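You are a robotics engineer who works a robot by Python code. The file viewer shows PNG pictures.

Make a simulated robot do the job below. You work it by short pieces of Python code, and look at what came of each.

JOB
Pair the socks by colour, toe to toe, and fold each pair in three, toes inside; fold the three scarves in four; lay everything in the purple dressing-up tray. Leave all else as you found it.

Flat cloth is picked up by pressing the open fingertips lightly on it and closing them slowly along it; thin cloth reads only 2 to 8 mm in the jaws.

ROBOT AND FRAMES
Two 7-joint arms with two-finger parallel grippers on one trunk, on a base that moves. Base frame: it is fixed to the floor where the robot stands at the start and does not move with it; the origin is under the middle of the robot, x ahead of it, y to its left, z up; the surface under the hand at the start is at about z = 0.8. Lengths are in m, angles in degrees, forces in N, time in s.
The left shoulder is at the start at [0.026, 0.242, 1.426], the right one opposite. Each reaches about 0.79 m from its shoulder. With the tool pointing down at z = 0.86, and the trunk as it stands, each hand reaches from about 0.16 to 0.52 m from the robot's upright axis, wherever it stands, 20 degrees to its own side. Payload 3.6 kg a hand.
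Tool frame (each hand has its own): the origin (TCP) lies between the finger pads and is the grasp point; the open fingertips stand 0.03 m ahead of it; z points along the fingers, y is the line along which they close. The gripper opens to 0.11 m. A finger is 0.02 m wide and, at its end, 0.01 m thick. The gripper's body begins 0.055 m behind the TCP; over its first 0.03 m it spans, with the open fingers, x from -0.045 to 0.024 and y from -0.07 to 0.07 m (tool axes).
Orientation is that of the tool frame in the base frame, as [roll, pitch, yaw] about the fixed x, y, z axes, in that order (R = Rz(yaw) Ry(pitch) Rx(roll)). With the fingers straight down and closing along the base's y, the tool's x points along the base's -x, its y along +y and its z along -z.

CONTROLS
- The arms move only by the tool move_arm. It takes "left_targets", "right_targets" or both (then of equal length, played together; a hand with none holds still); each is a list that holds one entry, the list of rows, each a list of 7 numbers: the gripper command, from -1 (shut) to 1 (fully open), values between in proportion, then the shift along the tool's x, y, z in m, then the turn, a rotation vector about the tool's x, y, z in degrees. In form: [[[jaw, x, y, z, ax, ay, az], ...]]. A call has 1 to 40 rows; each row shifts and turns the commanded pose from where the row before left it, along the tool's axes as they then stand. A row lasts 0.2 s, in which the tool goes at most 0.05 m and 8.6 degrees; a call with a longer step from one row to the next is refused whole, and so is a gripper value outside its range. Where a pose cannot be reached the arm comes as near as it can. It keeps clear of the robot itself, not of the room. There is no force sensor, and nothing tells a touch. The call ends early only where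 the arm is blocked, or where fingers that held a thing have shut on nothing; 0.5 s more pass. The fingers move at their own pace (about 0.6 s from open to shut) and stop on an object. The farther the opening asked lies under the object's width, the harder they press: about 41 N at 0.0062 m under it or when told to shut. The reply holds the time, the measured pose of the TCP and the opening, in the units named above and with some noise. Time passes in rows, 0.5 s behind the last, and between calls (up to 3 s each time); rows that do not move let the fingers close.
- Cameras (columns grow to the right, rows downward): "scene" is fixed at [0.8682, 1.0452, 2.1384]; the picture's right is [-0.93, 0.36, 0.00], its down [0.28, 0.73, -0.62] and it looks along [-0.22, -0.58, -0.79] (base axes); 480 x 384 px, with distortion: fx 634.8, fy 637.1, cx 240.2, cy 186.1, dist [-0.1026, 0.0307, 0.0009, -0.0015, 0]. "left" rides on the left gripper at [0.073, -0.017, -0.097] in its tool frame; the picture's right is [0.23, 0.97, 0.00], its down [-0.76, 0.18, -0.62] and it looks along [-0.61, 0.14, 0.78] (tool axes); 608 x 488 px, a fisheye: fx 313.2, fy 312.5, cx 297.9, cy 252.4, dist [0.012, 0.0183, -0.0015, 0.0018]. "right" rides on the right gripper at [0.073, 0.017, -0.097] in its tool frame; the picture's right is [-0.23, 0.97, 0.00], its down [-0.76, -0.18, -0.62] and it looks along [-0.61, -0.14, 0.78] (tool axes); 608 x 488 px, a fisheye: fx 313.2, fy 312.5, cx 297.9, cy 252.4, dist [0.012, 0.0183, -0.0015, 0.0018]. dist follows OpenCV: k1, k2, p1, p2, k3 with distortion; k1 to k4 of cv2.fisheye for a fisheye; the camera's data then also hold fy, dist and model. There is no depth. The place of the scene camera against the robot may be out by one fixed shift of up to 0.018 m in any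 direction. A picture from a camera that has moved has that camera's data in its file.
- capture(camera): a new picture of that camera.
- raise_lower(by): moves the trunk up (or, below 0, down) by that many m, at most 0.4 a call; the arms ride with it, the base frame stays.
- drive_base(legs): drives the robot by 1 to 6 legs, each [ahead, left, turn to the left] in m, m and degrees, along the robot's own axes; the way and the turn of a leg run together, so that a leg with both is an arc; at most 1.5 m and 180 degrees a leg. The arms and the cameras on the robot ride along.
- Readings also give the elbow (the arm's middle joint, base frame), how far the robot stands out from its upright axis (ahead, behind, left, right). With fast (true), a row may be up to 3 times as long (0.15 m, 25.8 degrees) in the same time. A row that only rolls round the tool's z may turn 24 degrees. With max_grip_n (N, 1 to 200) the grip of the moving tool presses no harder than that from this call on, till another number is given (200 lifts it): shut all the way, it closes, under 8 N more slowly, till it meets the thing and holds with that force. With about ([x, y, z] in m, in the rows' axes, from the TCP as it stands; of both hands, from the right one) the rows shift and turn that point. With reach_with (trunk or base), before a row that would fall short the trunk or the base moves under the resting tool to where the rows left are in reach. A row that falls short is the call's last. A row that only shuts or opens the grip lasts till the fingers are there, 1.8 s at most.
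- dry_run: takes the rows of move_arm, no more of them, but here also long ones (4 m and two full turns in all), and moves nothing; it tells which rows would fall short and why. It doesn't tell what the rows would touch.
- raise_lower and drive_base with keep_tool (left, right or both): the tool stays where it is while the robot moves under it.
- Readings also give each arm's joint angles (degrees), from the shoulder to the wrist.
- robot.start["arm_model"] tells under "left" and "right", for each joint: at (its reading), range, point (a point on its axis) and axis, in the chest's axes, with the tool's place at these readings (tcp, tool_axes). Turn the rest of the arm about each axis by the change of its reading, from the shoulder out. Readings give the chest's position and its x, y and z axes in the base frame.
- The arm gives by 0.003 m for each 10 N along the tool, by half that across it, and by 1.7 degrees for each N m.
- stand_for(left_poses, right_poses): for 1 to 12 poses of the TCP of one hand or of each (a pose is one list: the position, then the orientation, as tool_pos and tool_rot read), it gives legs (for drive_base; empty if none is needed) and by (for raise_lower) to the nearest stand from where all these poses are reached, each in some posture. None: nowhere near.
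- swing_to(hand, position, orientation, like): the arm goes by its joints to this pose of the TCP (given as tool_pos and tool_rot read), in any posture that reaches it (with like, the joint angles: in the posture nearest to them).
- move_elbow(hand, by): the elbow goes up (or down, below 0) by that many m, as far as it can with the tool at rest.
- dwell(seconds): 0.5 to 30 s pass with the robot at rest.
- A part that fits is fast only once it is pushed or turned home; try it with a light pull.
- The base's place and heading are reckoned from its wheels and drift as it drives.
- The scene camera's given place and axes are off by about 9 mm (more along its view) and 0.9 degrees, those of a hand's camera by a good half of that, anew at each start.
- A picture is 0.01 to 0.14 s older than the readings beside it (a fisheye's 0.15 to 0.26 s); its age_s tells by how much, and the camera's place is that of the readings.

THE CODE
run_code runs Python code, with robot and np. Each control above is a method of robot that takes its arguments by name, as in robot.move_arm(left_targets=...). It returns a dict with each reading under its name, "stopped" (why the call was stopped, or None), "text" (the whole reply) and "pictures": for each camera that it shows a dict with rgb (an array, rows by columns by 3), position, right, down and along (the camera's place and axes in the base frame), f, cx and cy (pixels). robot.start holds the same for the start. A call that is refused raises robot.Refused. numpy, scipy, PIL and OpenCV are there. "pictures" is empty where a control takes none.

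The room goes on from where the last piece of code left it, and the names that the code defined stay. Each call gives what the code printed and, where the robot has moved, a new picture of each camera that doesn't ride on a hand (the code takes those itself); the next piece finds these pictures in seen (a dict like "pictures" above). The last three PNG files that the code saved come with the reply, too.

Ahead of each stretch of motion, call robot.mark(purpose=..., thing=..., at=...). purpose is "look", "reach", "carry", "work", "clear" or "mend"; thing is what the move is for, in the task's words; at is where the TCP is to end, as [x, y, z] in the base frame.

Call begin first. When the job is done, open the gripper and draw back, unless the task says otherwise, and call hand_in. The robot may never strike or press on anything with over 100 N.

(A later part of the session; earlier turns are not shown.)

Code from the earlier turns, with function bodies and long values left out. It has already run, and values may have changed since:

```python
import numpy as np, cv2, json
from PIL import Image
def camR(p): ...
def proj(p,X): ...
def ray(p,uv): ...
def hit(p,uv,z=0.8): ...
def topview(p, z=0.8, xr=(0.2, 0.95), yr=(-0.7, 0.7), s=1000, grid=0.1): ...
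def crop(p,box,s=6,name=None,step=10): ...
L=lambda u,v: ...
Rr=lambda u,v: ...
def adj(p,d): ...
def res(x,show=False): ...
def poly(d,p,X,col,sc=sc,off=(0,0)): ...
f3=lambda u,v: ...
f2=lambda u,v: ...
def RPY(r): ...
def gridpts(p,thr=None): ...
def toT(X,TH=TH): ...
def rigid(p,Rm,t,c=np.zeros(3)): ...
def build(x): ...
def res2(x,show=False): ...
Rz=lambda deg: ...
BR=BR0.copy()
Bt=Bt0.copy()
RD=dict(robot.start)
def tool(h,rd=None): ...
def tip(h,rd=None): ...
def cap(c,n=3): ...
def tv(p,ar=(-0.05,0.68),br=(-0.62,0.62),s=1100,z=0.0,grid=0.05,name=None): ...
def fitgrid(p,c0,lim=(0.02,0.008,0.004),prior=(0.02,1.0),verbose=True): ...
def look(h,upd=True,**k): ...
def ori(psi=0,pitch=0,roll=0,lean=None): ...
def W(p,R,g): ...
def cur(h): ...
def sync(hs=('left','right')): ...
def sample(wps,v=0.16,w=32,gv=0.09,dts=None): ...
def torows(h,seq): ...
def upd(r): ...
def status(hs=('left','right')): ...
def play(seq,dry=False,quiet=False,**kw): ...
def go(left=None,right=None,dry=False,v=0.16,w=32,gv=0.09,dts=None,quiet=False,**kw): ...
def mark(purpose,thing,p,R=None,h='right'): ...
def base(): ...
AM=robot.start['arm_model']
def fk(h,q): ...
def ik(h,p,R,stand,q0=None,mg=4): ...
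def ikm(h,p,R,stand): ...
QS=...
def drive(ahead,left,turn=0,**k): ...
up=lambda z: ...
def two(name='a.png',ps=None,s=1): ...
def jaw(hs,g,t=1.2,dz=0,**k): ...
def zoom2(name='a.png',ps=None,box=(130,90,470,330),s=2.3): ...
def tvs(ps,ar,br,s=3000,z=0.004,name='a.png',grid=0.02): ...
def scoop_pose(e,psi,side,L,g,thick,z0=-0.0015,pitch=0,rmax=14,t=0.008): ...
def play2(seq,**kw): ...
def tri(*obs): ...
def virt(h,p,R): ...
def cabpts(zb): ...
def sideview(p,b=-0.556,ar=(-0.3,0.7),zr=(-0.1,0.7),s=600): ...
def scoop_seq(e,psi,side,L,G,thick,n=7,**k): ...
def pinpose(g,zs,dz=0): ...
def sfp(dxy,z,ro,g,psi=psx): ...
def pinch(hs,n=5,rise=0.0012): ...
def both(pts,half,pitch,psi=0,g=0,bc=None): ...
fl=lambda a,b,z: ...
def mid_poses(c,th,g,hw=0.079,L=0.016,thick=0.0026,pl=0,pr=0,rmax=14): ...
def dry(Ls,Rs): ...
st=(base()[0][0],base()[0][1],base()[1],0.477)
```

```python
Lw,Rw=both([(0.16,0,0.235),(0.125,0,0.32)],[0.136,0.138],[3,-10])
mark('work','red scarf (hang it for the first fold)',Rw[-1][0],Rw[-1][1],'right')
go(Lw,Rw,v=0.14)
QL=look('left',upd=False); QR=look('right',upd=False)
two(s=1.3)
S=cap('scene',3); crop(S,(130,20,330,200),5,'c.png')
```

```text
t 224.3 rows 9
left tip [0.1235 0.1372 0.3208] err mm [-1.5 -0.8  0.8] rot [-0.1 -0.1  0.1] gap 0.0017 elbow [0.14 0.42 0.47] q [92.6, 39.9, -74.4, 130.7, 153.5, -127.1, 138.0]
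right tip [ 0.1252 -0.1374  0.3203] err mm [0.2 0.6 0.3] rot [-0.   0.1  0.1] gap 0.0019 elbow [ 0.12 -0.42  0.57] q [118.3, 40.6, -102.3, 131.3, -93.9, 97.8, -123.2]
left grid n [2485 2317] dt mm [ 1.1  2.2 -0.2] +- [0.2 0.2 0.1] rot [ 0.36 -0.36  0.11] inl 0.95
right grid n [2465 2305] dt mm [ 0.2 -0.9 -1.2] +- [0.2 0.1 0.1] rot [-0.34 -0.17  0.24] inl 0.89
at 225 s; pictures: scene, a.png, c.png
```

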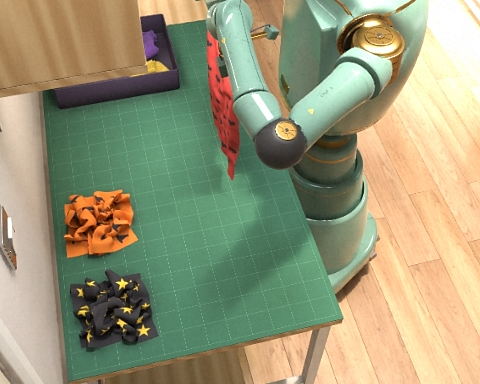

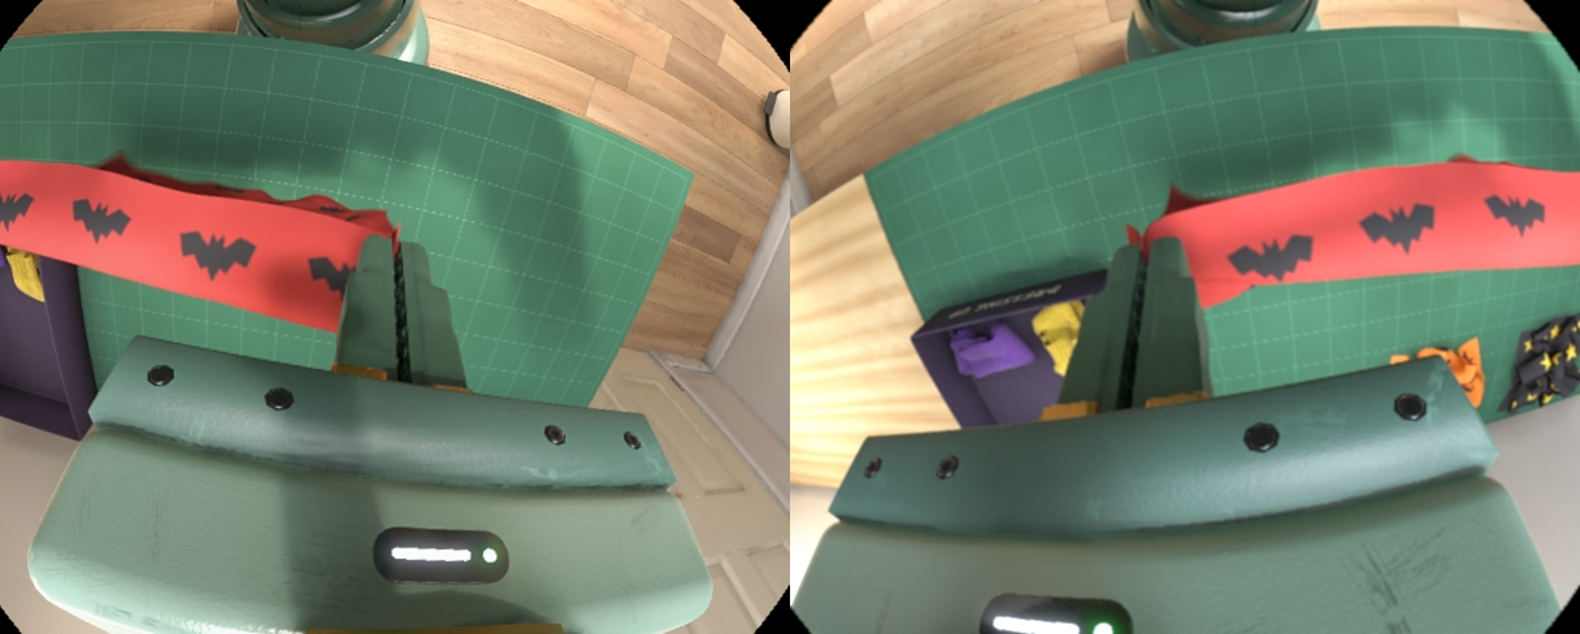

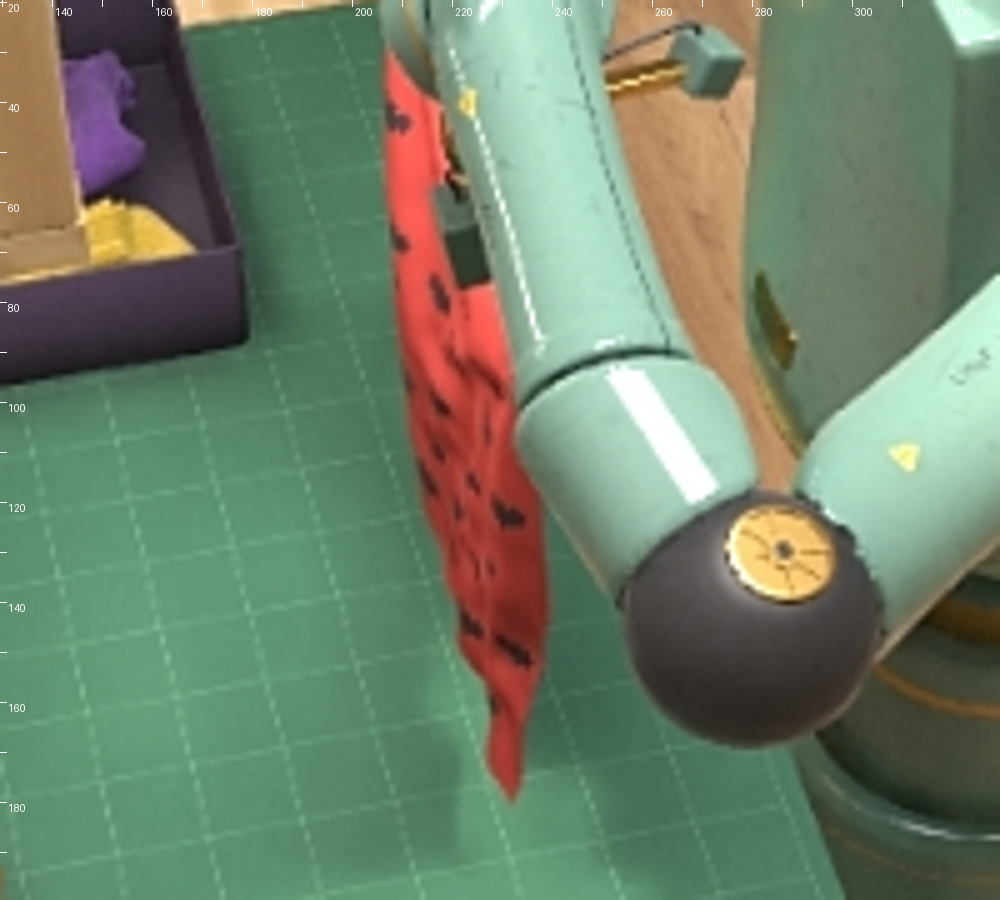

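```python
print('BR',tri((QL,(94,117.5)),(QR,(294,142))))
print('BL',tri((QL,(297.5,162.5)),(QR,(517,120))), tri((QL,(297.5,162.5)),(S,(231.5,179))))
a=np.array(crop(QL,(60,100,330,200),4)); b=np.array(crop(QR,(270,95,540,195),4))
Image.fromarray(np.vstack([a,b])).save('a.png')
```

```text
BR (array([ 0.1421, -0.1507,  0.0305]), np.float64(0.0024))
BL (array([0.1536, 0.1579, 0.0642]), np.float64(0.0068)) (array([0.1635, 0.1591, 0.0547]), np.float64(0.001))
at 225 s; pictures: a.png
```

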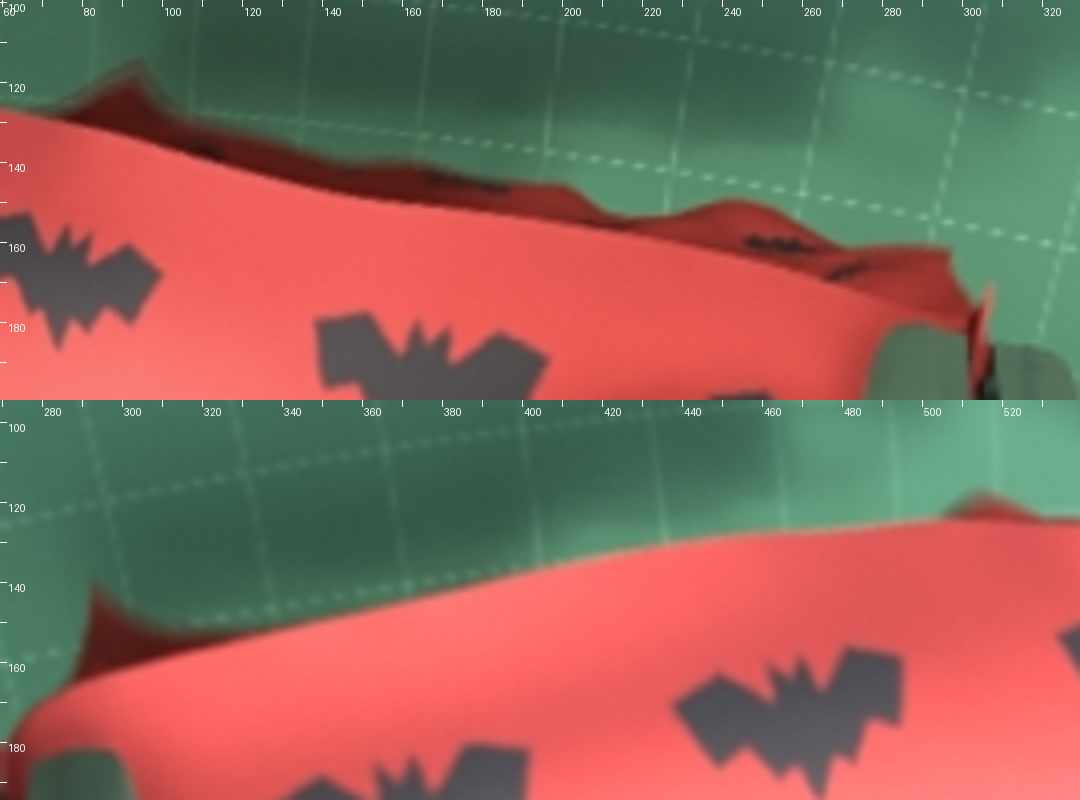

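```python
for c in (0.22,0.235,0.25,0.265):
    P=mid_poses((c,0),0,0.001)
    print(c,ik('left',P[0][0],P[0][1],st,[45,25,-75,90,70,-100,40]),ik('right',P[1][0],P[1][1],st,[70,25,-120,110,-150,80,-20]))
pts=[(0.108,0,0.292),(0.135,0,0.262),(0.195,0,0.21),(0.258,0,0.152)]
Lw,Rw=both(pts,0.138,[-12,-6,2,10])
for i in range(4): Lw[i][0][2]-=0.006
r=go(Lw,Rw,dry=True,v=0.1)
```

```text
0.22 (array([  55.,  -12.,  -65.,   29.,   86., -103.,  -20.]), 0.0, array([0.11, 0.15, 0.31])) (array([  67.,    8., -117.,  101., -160.,   85.,   -4.]), 0.0, array([ 0.15, -0.26,  0.34]))
0.235 (array([ 61., -19., -69.,  11.,  90., -95., -32.]), 3.0, array([0.11, 0.12, 0.34])) (array([  67.,    9., -115.,   99., -159.,   84.,   -8.]), 0.0, array([ 0.15, -0.26,  0.34]))
0.25 (array([ 61., -19., -69.,  11.,  89., -93., -34.]), 11.4, array([0.12, 0.12, 0.34])) (array([  67.,    9., -114.,   96., -157.,   83.,   -9.]), 0.0, array([ 0.15, -0.26,  0.34]))
0.265 (array([ 62., -18., -76.,  11.,  95., -90., -35.]), 19.8, array([0.12, 0.12, 0.35])) (array([  68.,    9., -114.,   93., -155.,   81.,  -12.]), 0.0, array([ 0.15, -0.26,  0.34]))
14 rows: every row is in reach
at 226 s; pictures: scene
```

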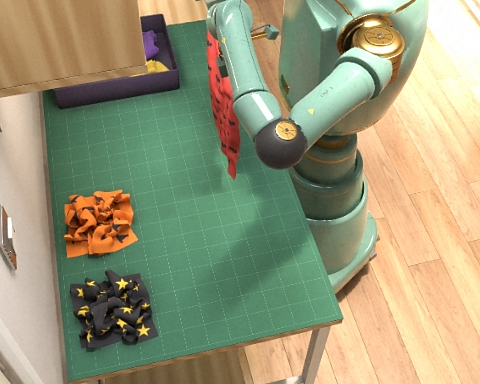

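```python
bc=0.045
pts=[(0.11,bc,0.305),(0.132,bc,0.266),(0.195,bc,0.21),(0.258,bc,0.152)]
Lw,Rw=both(pts,0.138,[-12,-6,2,10])
for i in range(4): Lw[i][0][2]-=0.006
r=go(Lw,Rw,dry=True,v=0.1)
if 'every row' in r['text']:
    mark('work','red scarf (first fold: lay the lower half)',Rw[-1][0],Rw[-1][1],'right')
    go(Lw,Rw,v=[0.07,0.08,0.1,0.1])
    QL=look('left',upd=False); QR=look('right',upd=False)
    two(s=1.3)
    S=cap('scene',3); crop(S,(120,50,320,230),5,'c.png')
```

```text
16 rows: every row is in reach
t 230.3 rows 17
left tip [0.2571 0.183  0.1469] err mm [-0.9 -0.   0.9] rot [-0.3 -0.2  0. ] gap 0.0017 elbow [0.08 0.44 0.33] q [54.3, 42.6, -63.8, 117.8, 93.3, -118.0, 103.9]
right tip [ 0.2576 -0.0933  0.1516] err mm [-0.4 -0.3 -0.4] rot [ 0.4 -0.1  0.1] gap 0.0019 elbow [ 0.18 -0.35  0.49] q [100.6, 25.1, -118.2, 112.9, -127.8, 76.4, -108.4]
left grid n [1670 1964] dt mm [-0.3  0.6 -2.2] +- [0.1 0.1 0.1] rot [ 0.31 -0.12  0.15] inl 0.96
right grid n [ 974 1167] dt mm [-1.4  0.9 -0.3] +- [0.1 0.1 0.1] rot [-0.18 -0.19  0.34] inl 0.95
at 231 s; pictures: scene, a.png, c.png
```

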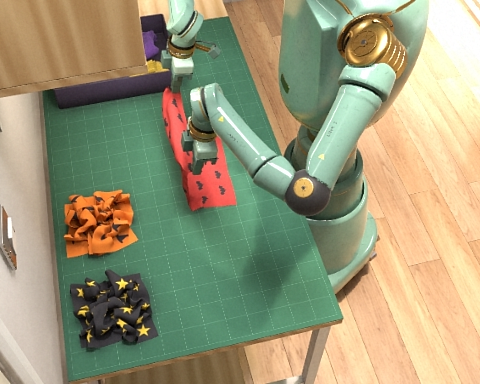

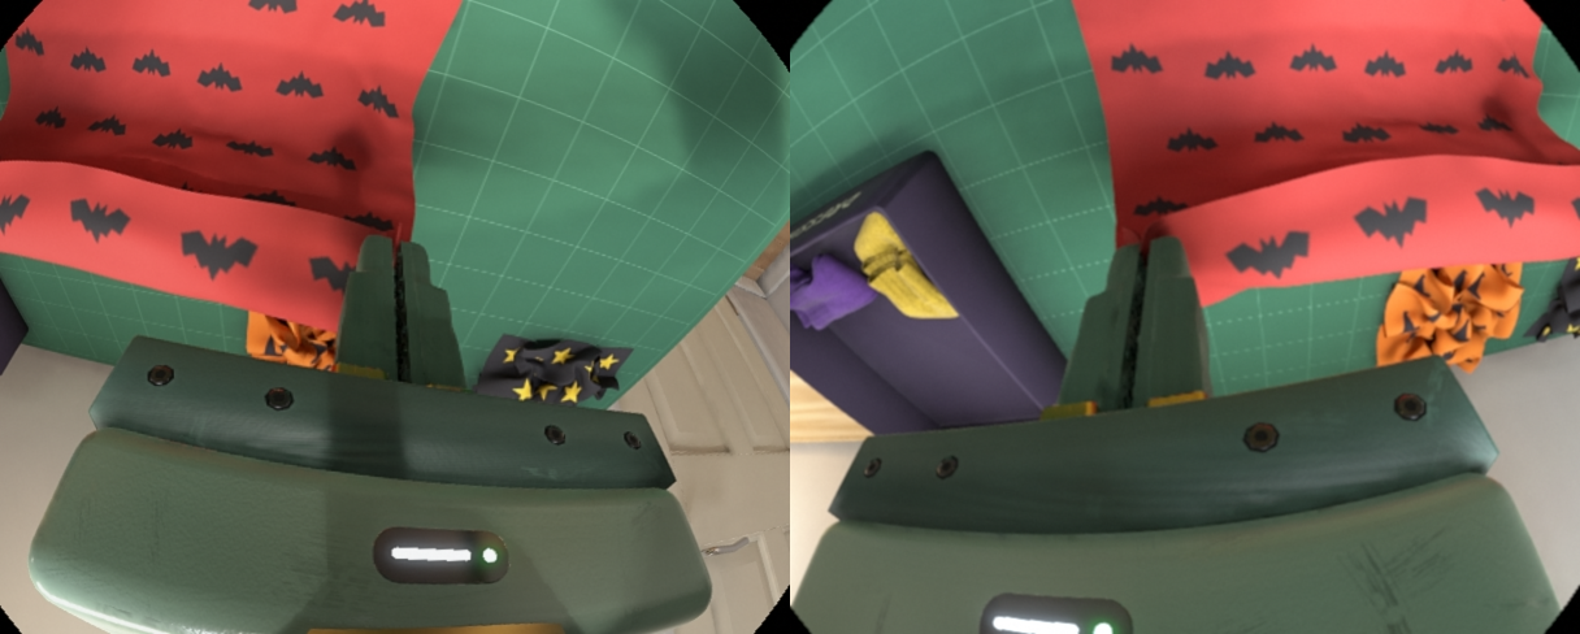

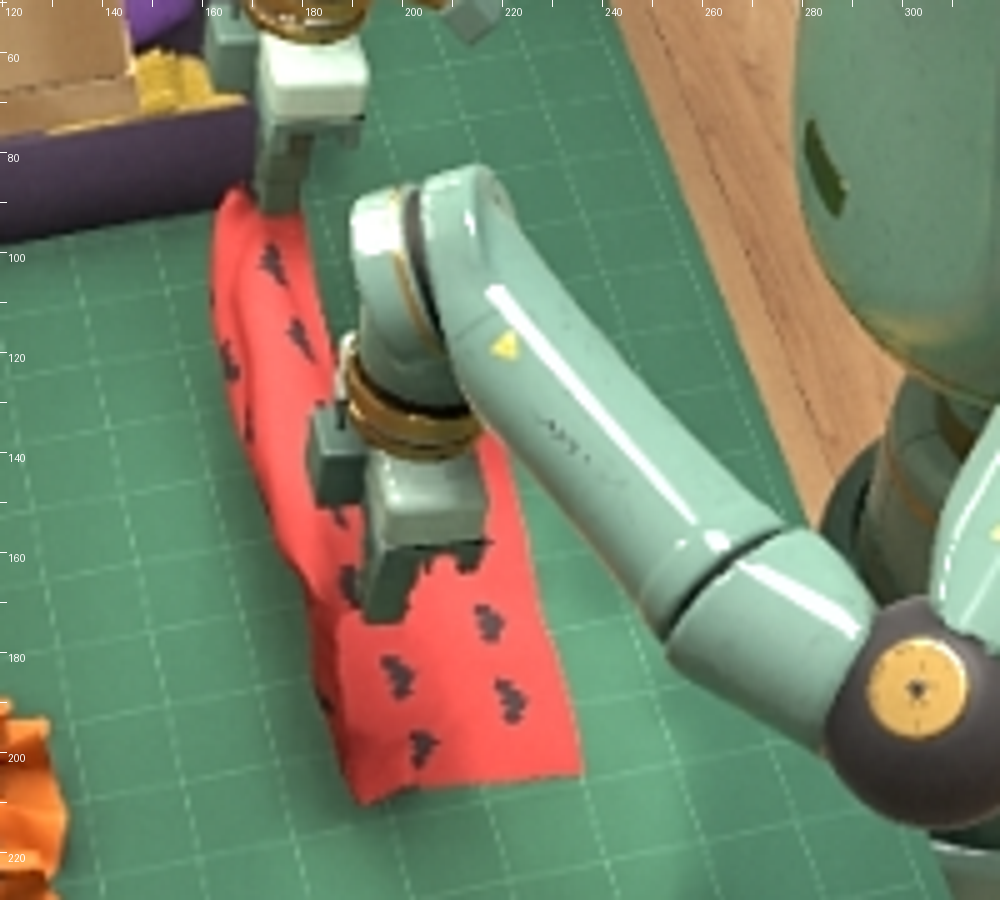

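```python
cBL=hit(S,[(236,204.5),(222,140)],0.001); print(cBL)
print(hit(QR,[((1075-790)/1.3,2),((1100-790)/1.3,90)],0.001),hit(QL,[(462/1.3,2),(430/1.3,70)],0.001))
a0=cBL[0][0]
pts=[(0.245,bc,0.128),(0.205,bc,0.088),(a0+0.04,bc,0.05)]
Lw,Rw=both(pts,0.138,[10,8,5])
Lw[0][0][2]-=0.004; Lw[1][0][2]-=0.002
mark('work','red scarf (first fold: bring the upper half over)',Rw[-1][0],Rw[-1][1],'right')
go(Lw,Rw,v=0.1)
QL=look('left'); QR=look('right')
two(s=1.3)
S=cap('scene',3); crop(S,(120,50,320,230),5,'c.png')
```

```text
[[ 0.16275772  0.20094199  0.001     ]
 [ 0.14726223 -0.02178741  0.001     ]]
[[ 0.16977725 -0.1190336   0.001     ]
 [ 0.24526008 -0.12726038  0.001     ]] [[0.16651149 0.20166445 0.001     ]
 [0.22677615 0.19898199 0.001     ]]
t 232.6 rows 8
left tip [0.2022 0.1831 0.0504] err mm [-0.5  0.1  0.4] rot [ 0.  -0.2  0. ] gap 0.0017 elbow [0.03 0.44 0.28] q [40.5, 42.7, -66.0, 115.6, 79.3, -107.8, 97.9]
right tip [ 0.203  -0.0931  0.0499] err mm [ 0.3 -0.1 -0.1] rot [ 0.  -0.1  0.2] gap 0.0019 elbow [ 0.18 -0.34  0.42] q [87.4, 22.5, -123.4, 110.2, -136.4, 70.5, -100.3]
left grid n [1540 2174] dt mm [-0.4 -0.5 -1. ] +- [0. 0. 0.] rot [ 0.35 -0.05  0.14] inl 0.97
right grid n [ 901 1370] dt mm [-0.2 -0.  -0.3] +- [0.1 0.  0. ] rot [-0.03  0.02  0.33] inl 0.92
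at 233 s; pictures: scene, a.png, c.png
```

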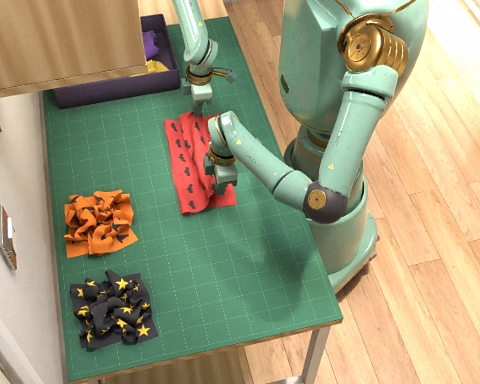

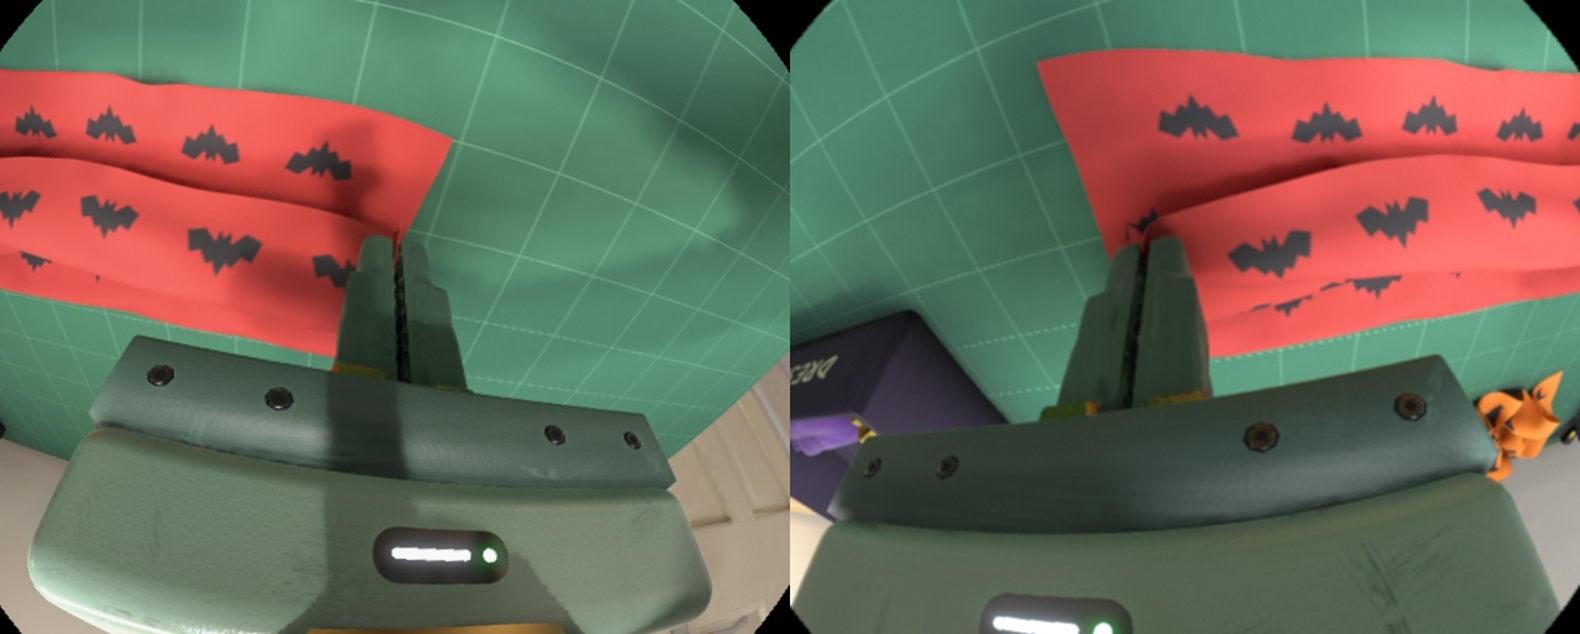

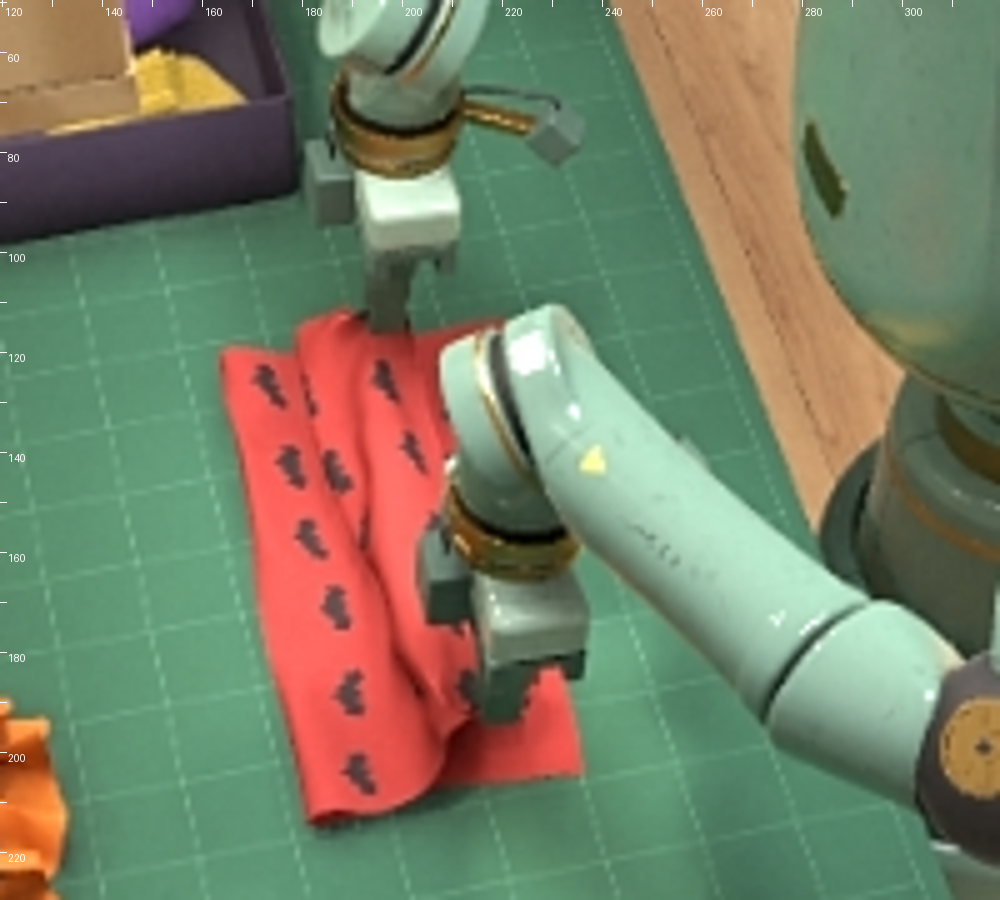

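```python
print('L',hit(QL,[(453/1.3,141/1.3),(300/1.3,94/1.3),(140/1.3,82/1.3),(10/1.3,68/1.3)],0.001))
print('R',hit(QR,[((1037-790)/1.3,62/1.3),((1150-790)/1.3,48/1.3),((1380-790)/1.3,58/1.3)],0.001))
print('spine',hit(S,[(164,119.5),(172,168),(181.5,214)],0.006))
print('spine hands',hit(QL,[(300/1.3,350/1.3),(50/1.3,297/1.3)],0.008),hit(QR,[((1215-790)/1.3,357/1.3),((1500-790)/1.3,308/1.3)],0.008))
# held corner tips
print('held L',hit(QL,[(398/1.3,231/1.3)],0.055),'held R',hit(QR,[((1128-790)/1.3,232/1.3)],0.05))
print('held edge',hit(QL,[(50/1.3,157/1.3),(250/1.3,196/1.3)],0.04))
tvs([QL,QR],(0.12,0.34),(-0.14,0.22),2100,0.002,'a.png',0.02)
```

```text
L [[ 0.16352964  0.20164076  0.001     ]
 [ 0.15698131  0.13288918  0.001     ]
 [ 0.15810484  0.05681619  0.001     ]
 [ 0.14976212 -0.02513359  0.001     ]]
R [[ 0.12817786 -0.1214138   0.001     ]
 [ 0.13597625 -0.07825406  0.001     ]
 [ 0.1527427   0.01195314  0.001     ]]
spine [[ 0.2907737  -0.13182871  0.006     ]
 [ 0.30081603  0.04789095  0.006     ]
 [ 0.30473235  0.20046065  0.006     ]]
spine hands [[ 0.305653    0.14961341  0.008     ]
 [ 0.30032546 -0.03350689  0.008     ]] [[ 0.30095835 -0.08300497  0.008     ]
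 [ 0.30652253  0.11023075  0.008     ]]
held L [[0.18484107 0.18135572 0.055     ]] held R [[ 0.1873083  -0.09718157  0.05      ]]
held edge [[0.18128444 0.03159592 0.04      ]
 [0.18958509 0.12527511 0.04      ]]
at 233 s; pictures: a.png
```

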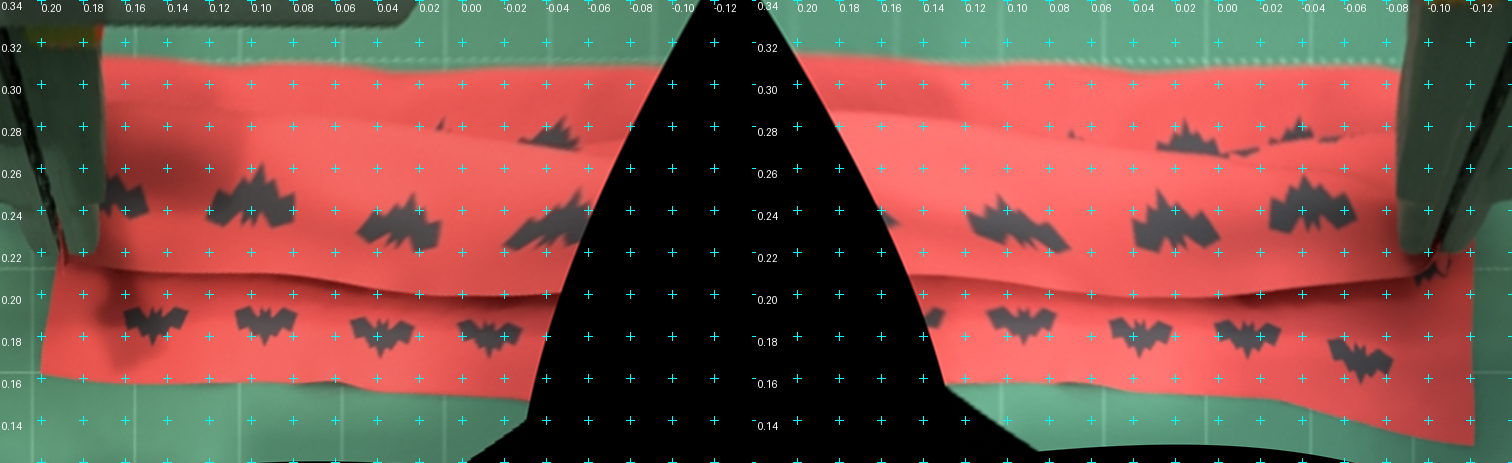

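```python
Lp=[(0.235,0.181,0.10),(0.28,0.180,0.133),(0.266,0.181,0.108),(0.225,0.183,0.07),(0.188,0.184,0.028)]
Rp=[(0.203,-0.091,0.085),(0.218,-0.088,0.108),(0.203,-0.088,0.092),(0.175,-0.088,0.062),(0.151,-0.088,0.028)]
Lw=[W(p,ori(ps,pi),0) for p,ps,pi in zip(Lp,[-5,-10,-10,-8,-5],[8,10,9,6,4])]
Rw=[W(p,ori(ps,pi),0) for p,ps,pi in zip(Rp,[-5,-10,-10,-8,-8],[6,8,7,5,4])]
r=go(Lw,Rw,dry=True,v=0.1)
if 'every row' in r['text']:
    mark('work','red scarf (first fold: even the edges)',Rw[-1][0],Rw[-1][1],'right')
    go(Lw,Rw,v=0.1)
    QL=look('left'); QR=look('right')
    two(s=1.3)
    S=cap('scene',3); crop(S,(120,50,320,230),5,'c.png')
    tvs([QL,QR],(0.11,0.35),(-0.14,0.22),2100,0.002,'b.png',0.02)
```

```text
15 rows: every row is in reach
t 236.0 rows 15
left tip [0.1877 0.1829 0.0288] err mm [-0.3 -1.1  0.8] rot [-0.2 -0.3 -0.2] gap 0.0017 elbow [0.02 0.44 0.28] q [37.2, 42.7, -66.3, 114.8, 75.8, -105.1, 91.5]
right tip [ 0.1507 -0.0879  0.028 ] err mm [-0.3  0.1 -0. ] rot [0. 0. 0.] gap 0.0019 elbow [ 0.18 -0.33  0.4 ] q [82.5, 20.8, -124.9, 114.7, -144.6, 74.1, -85.0]
left grid n [1594 2073] dt mm [1.1 0.8 1.6] +- [0. 0. 0.] rot [ 0.24 -0.1  -0.39] inl 0.92
right grid n [1396 1804] dt mm [1.1 0.7 1.9] +- [0. 0. 0.] rot [0.05 0.04 0.39] inl 0.89
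at 236 s; pictures: scene, a.png, c.png, b.png
```

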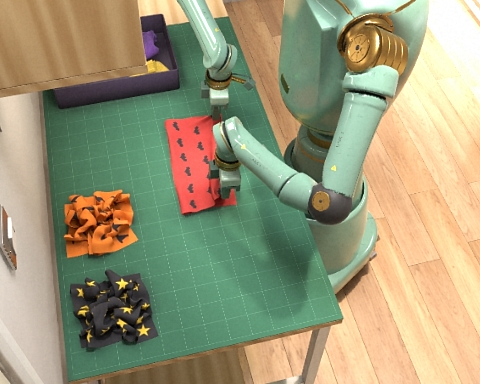

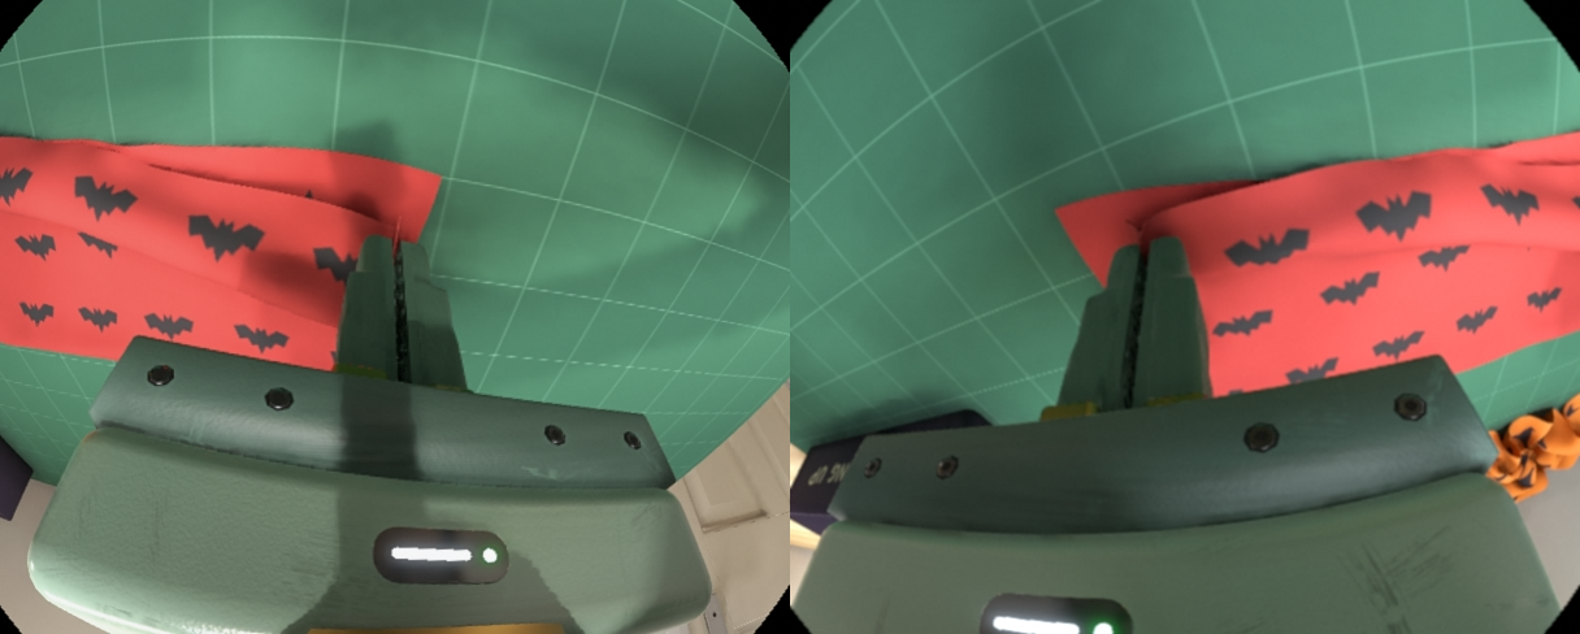

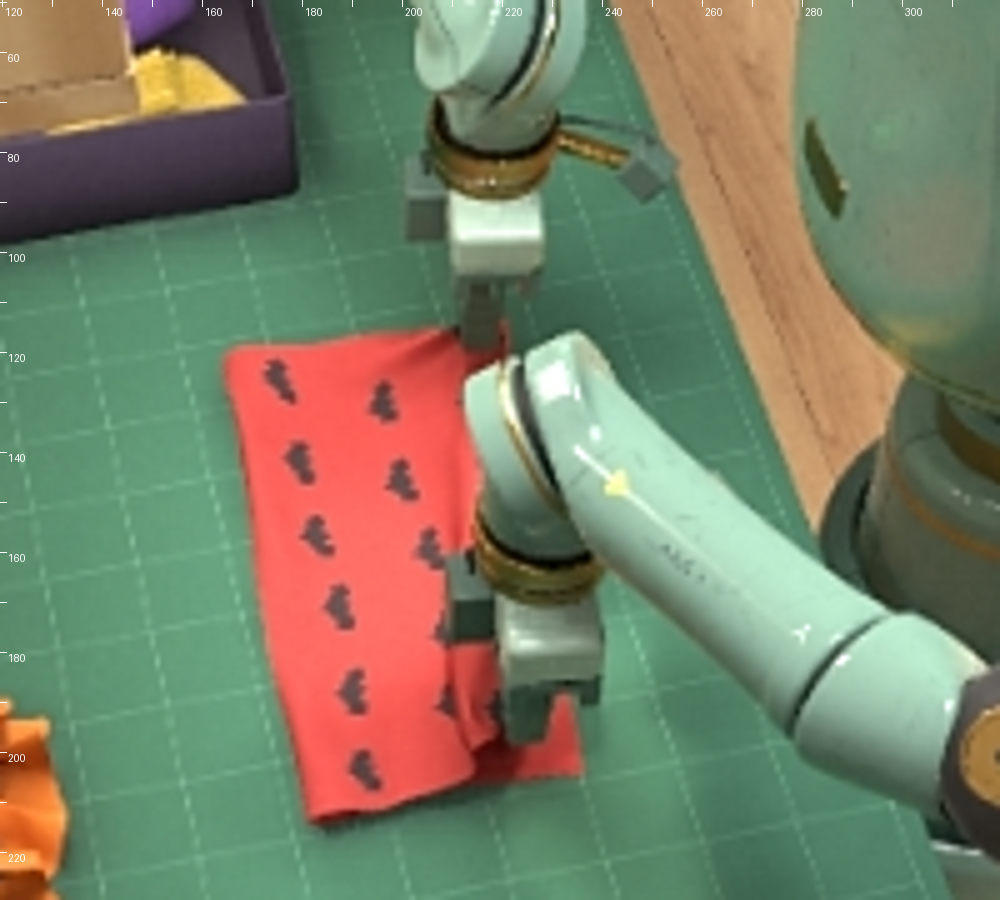

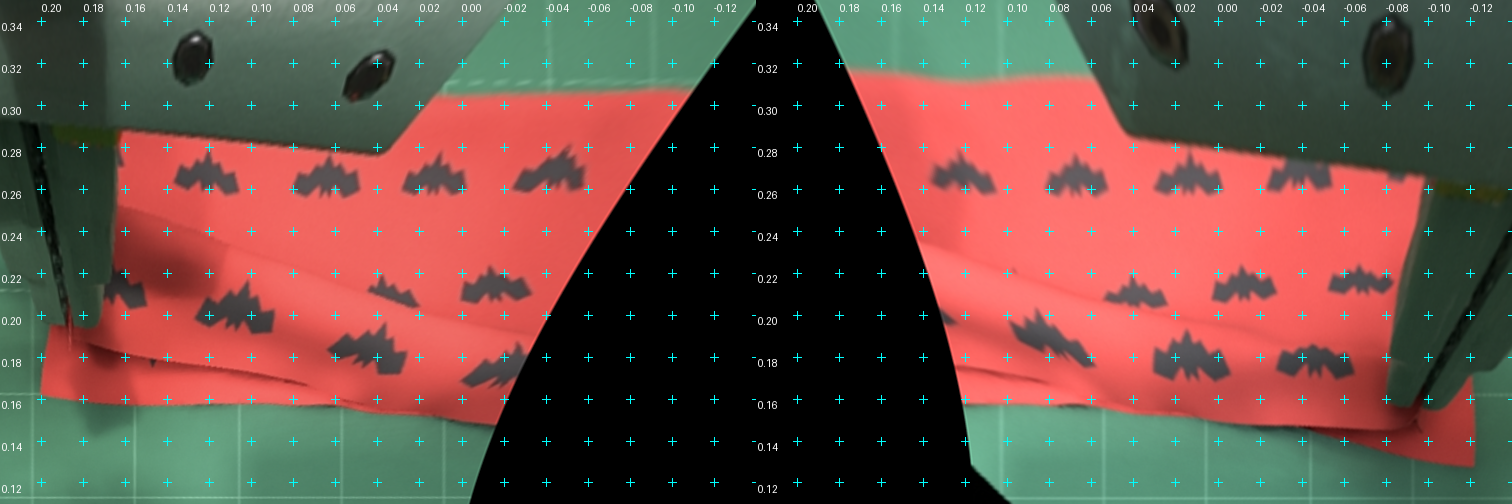

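```python
Lp=[(0.25,0.183,0.095),(0.325,0.183,0.118),(0.335,0.183,0.098),(0.295,0.183,0.062),(0.235,0.184,0.036),(0.188,0.184,0.022)]
Rp=[(0.21,-0.088,0.10),(0.28,-0.088,0.128),(0.29,-0.088,0.11),(0.255,-0.088,0.07),(0.198,-0.088,0.038),(0.151,-0.088,0.022)]
Lw=[W(p,ori(ps,pi),0) for p,ps,pi in zip(Lp,[-7,-9,-9,-8,-6,-5],[8,14,14,10,6,4])]
Rw=[W(p,ori(ps,pi),0) for p,ps,pi in zip(Rp,[-8,-9,-9,-8,-8,-8],[8,12,12,9,6,4])]
r=go(Lw,Rw,dry=True,v=0.11)
if 'every row' in r['text']:
    mark('mend','red scarf (first fold: move the fold line to the middle)',Rw[-1][0],Rw[-1][1],'right')
    go(Lw,Rw,v=0.11)
    QL=look('left'); QR=look('right')
    two(s=1.3)
    S=cap('scene',3); crop(S,(120,50,320,230),5,'c.png')
    tvs([QL,QR],(0.11,0.35),(-0.14,0.22),2100,0.002,'b.png',0.02)
```

```text
19 rows: every row is in reach
t 240.3 rows 19
left tip [0.1875 0.1838 0.0227] err mm [-0.5 -0.2  0.7] rot [-0.3 -0.2  0.3] gap 0.0017 elbow [0.02 0.43 0.27] q [35.8, 42.2, -65.5, 114.0, 74.6, -104.8, 90.1]
right tip [ 0.1508 -0.0881  0.0221] err mm [-0.2 -0.1  0.1] rot [ 0.2 -0.  -0.1] gap 0.0019 elbow [ 0.18 -0.33  0.39] q [81.4, 20.8, -124.9, 113.9, -145.6, 74.1, -85.1]
left grid n [1519 1982] dt mm [-1.8 -0.1 -1.7] +- [0. 0. 0.] rot [ 0.21 -0.11  0.14] inl 0.91
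right grid n [1373 1746] dt mm [-1.8 -0.5 -1.3] +- [0. 0. 0.] rot [0.08 0.02 0.37] inl 0.89
at 240 s; pictures: scene, a.png, c.png, b.png
```

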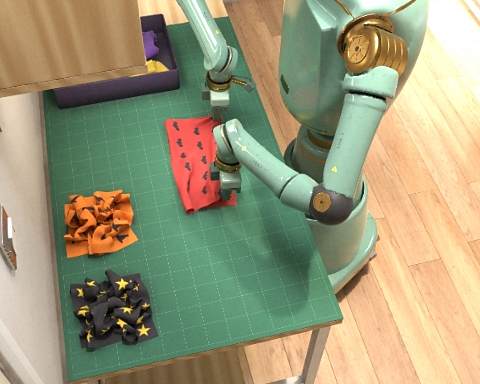

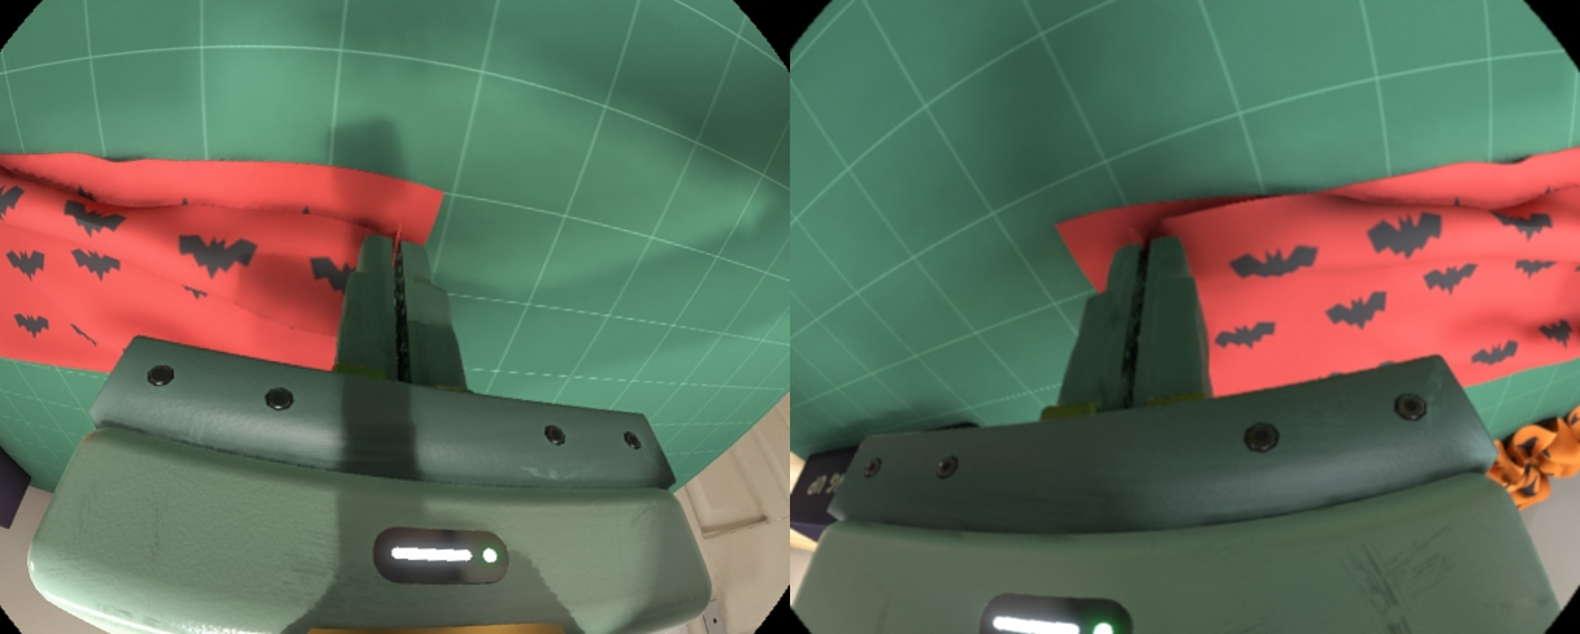

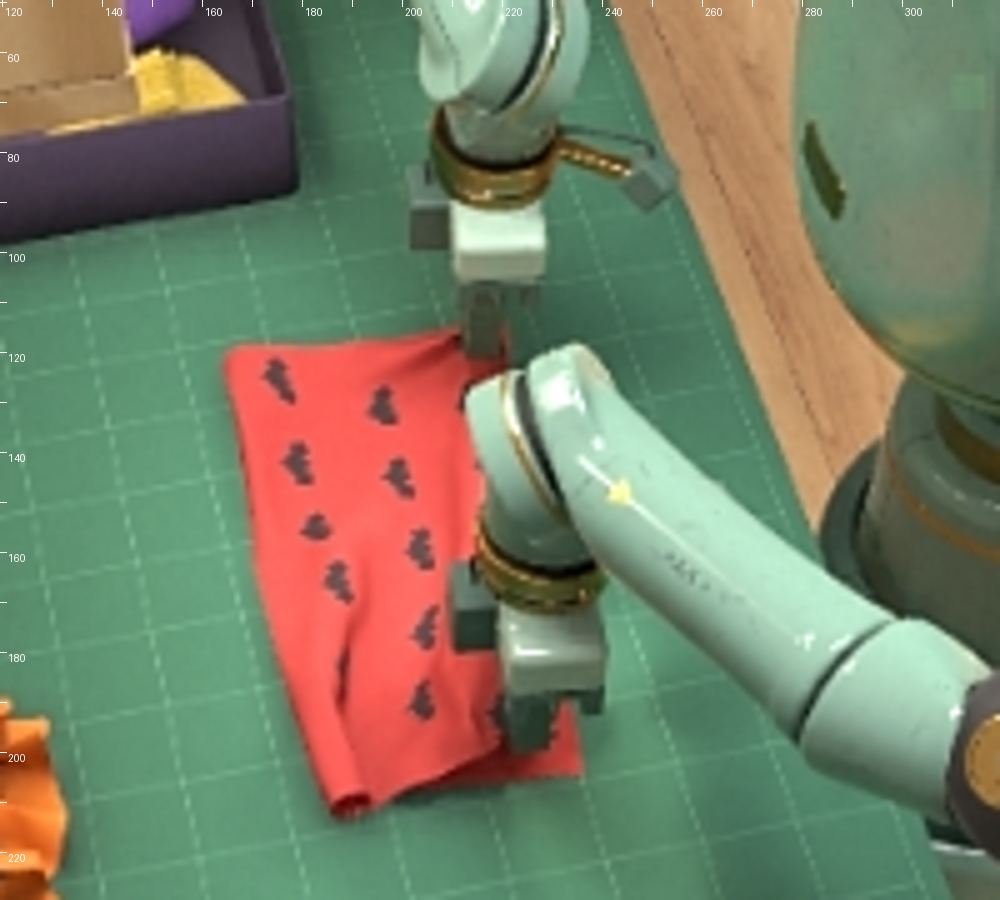

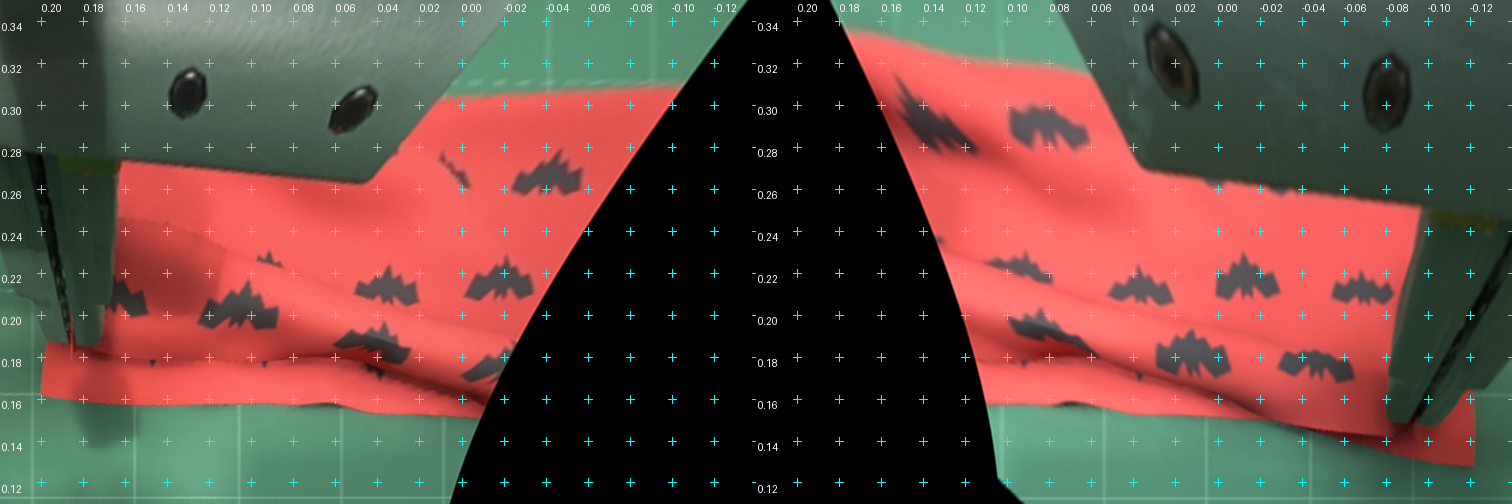

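```python
RLf,RRf=ori(-4,3),ori(-8,3)
pL=np.array([0.174,0.184,0.0035]); pR=np.array([0.143,-0.087,0.0035])
mark('work','red scarf (first fold: set the corners down)',pR,RRf,'right')
go([W(pL+[0.001,0,0.009],RLf,0),W(pL,RLf,0)],[W(pR+[0.001,0,0.009],RRf,0),W(pR,RRf,0)],v=0.06)
Q0L=look('left',upd=False); Q0R=look('right',upd=False)
def open_out(specs,G=0.034,n=5,dz=0.0):
    """specs: {hand:side}; the finger on the cloth's side (side=+1: tool +y) stays, the other one sweeps outward"""
    seq={}
    for h,side in specs.items():
        p,R,g0=cur(h); y=R[:,1]*[1,1,0]; y/=np.linalg.norm(y); Gh=G[h] if isinstance(G,dict) else G
        seq[h]=[W(p-side*y*(g-0.002)/2+up(dz*(i+1)/n),R,g) for i,g in enumerate(np.linspace(0.002,Gh,n+1)[1:])]
    return seq
mark('clear','red scarf (let the corners go)',pR,RRf,'right')
play(open_out({'left':-1,'right':+1},G={'left':0.026,'right':0.036}))
QL=look('left',upd=False); QR=look('right',upd=False)
zoom2('a.png',[Q0L,Q0R],(130,110,470,330),2.3); zoom2('b.png',[QL,QR],(130,110,470,330),2.3)
```

```text
t 241.6 rows 4
left tip [0.1734 0.1836 0.0044] err mm [-0.6 -0.4  0.9] rot [ 0.1 -0.1  0.2] gap 0.0017 elbow [0.01 0.43 0.26] q [33.7, 42.1, -66.0, 112.9, 72.5, -102.5, 89.8]
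right tip [ 0.1431 -0.0868  0.0046] err mm [0.1 0.2 1.1] rot [ 0.1 -0.3 -0.1] gap 0.0019 elbow [ 0.17 -0.32  0.38] q [79.0, 20.1, -125.4, 111.7, -146.1, 72.7, -85.0]
left grid n [1398 1889] dt mm [0.  0.  0.5] +- [0. 0. 0.] rot [ 0.24 -0.1   0.14] inl 0.9
right grid n [1267 1658] dt mm [ 1.   0.2 -0.2] +- [0. 0. 0.] rot [0.06 0.11 0.33] inl 0.88
t 242.9 rows 5
left tip [0.1741 0.1952 0.0044] err mm [-0.7 -0.8  0.9] rot [-0.1 -0.   0.1] gap 0.0258 elbow [0.01 0.44 0.27] q [33.4, 43.7, -65.5, 113.1, 72.6, -101.5, 88.5]
right tip [ 0.1405 -0.1026  0.0047] err mm [-0.2  1.3  1.2] rot [-0.2 -0.1 -0.2] gap 0.0353 elbow [ 0.17 -0.34  0.38] q [79.4, 23.1, -126.4, 113.7, -147.2, 71.5, -84.9]
left grid n [1365 1932] dt mm [-0.1 -0.5  0.1] +- [0. 0. 0.] rot [ 0.23 -0.11  0.11] inl 0.9
right grid n [1317 1644] dt mm [ 0.9  0.3 -0.2] +- [0. 0. 0.] rot [0.09 0.12 0.35] inl 0.87
at 243 s; pictures: scene, a.png, b.png
```

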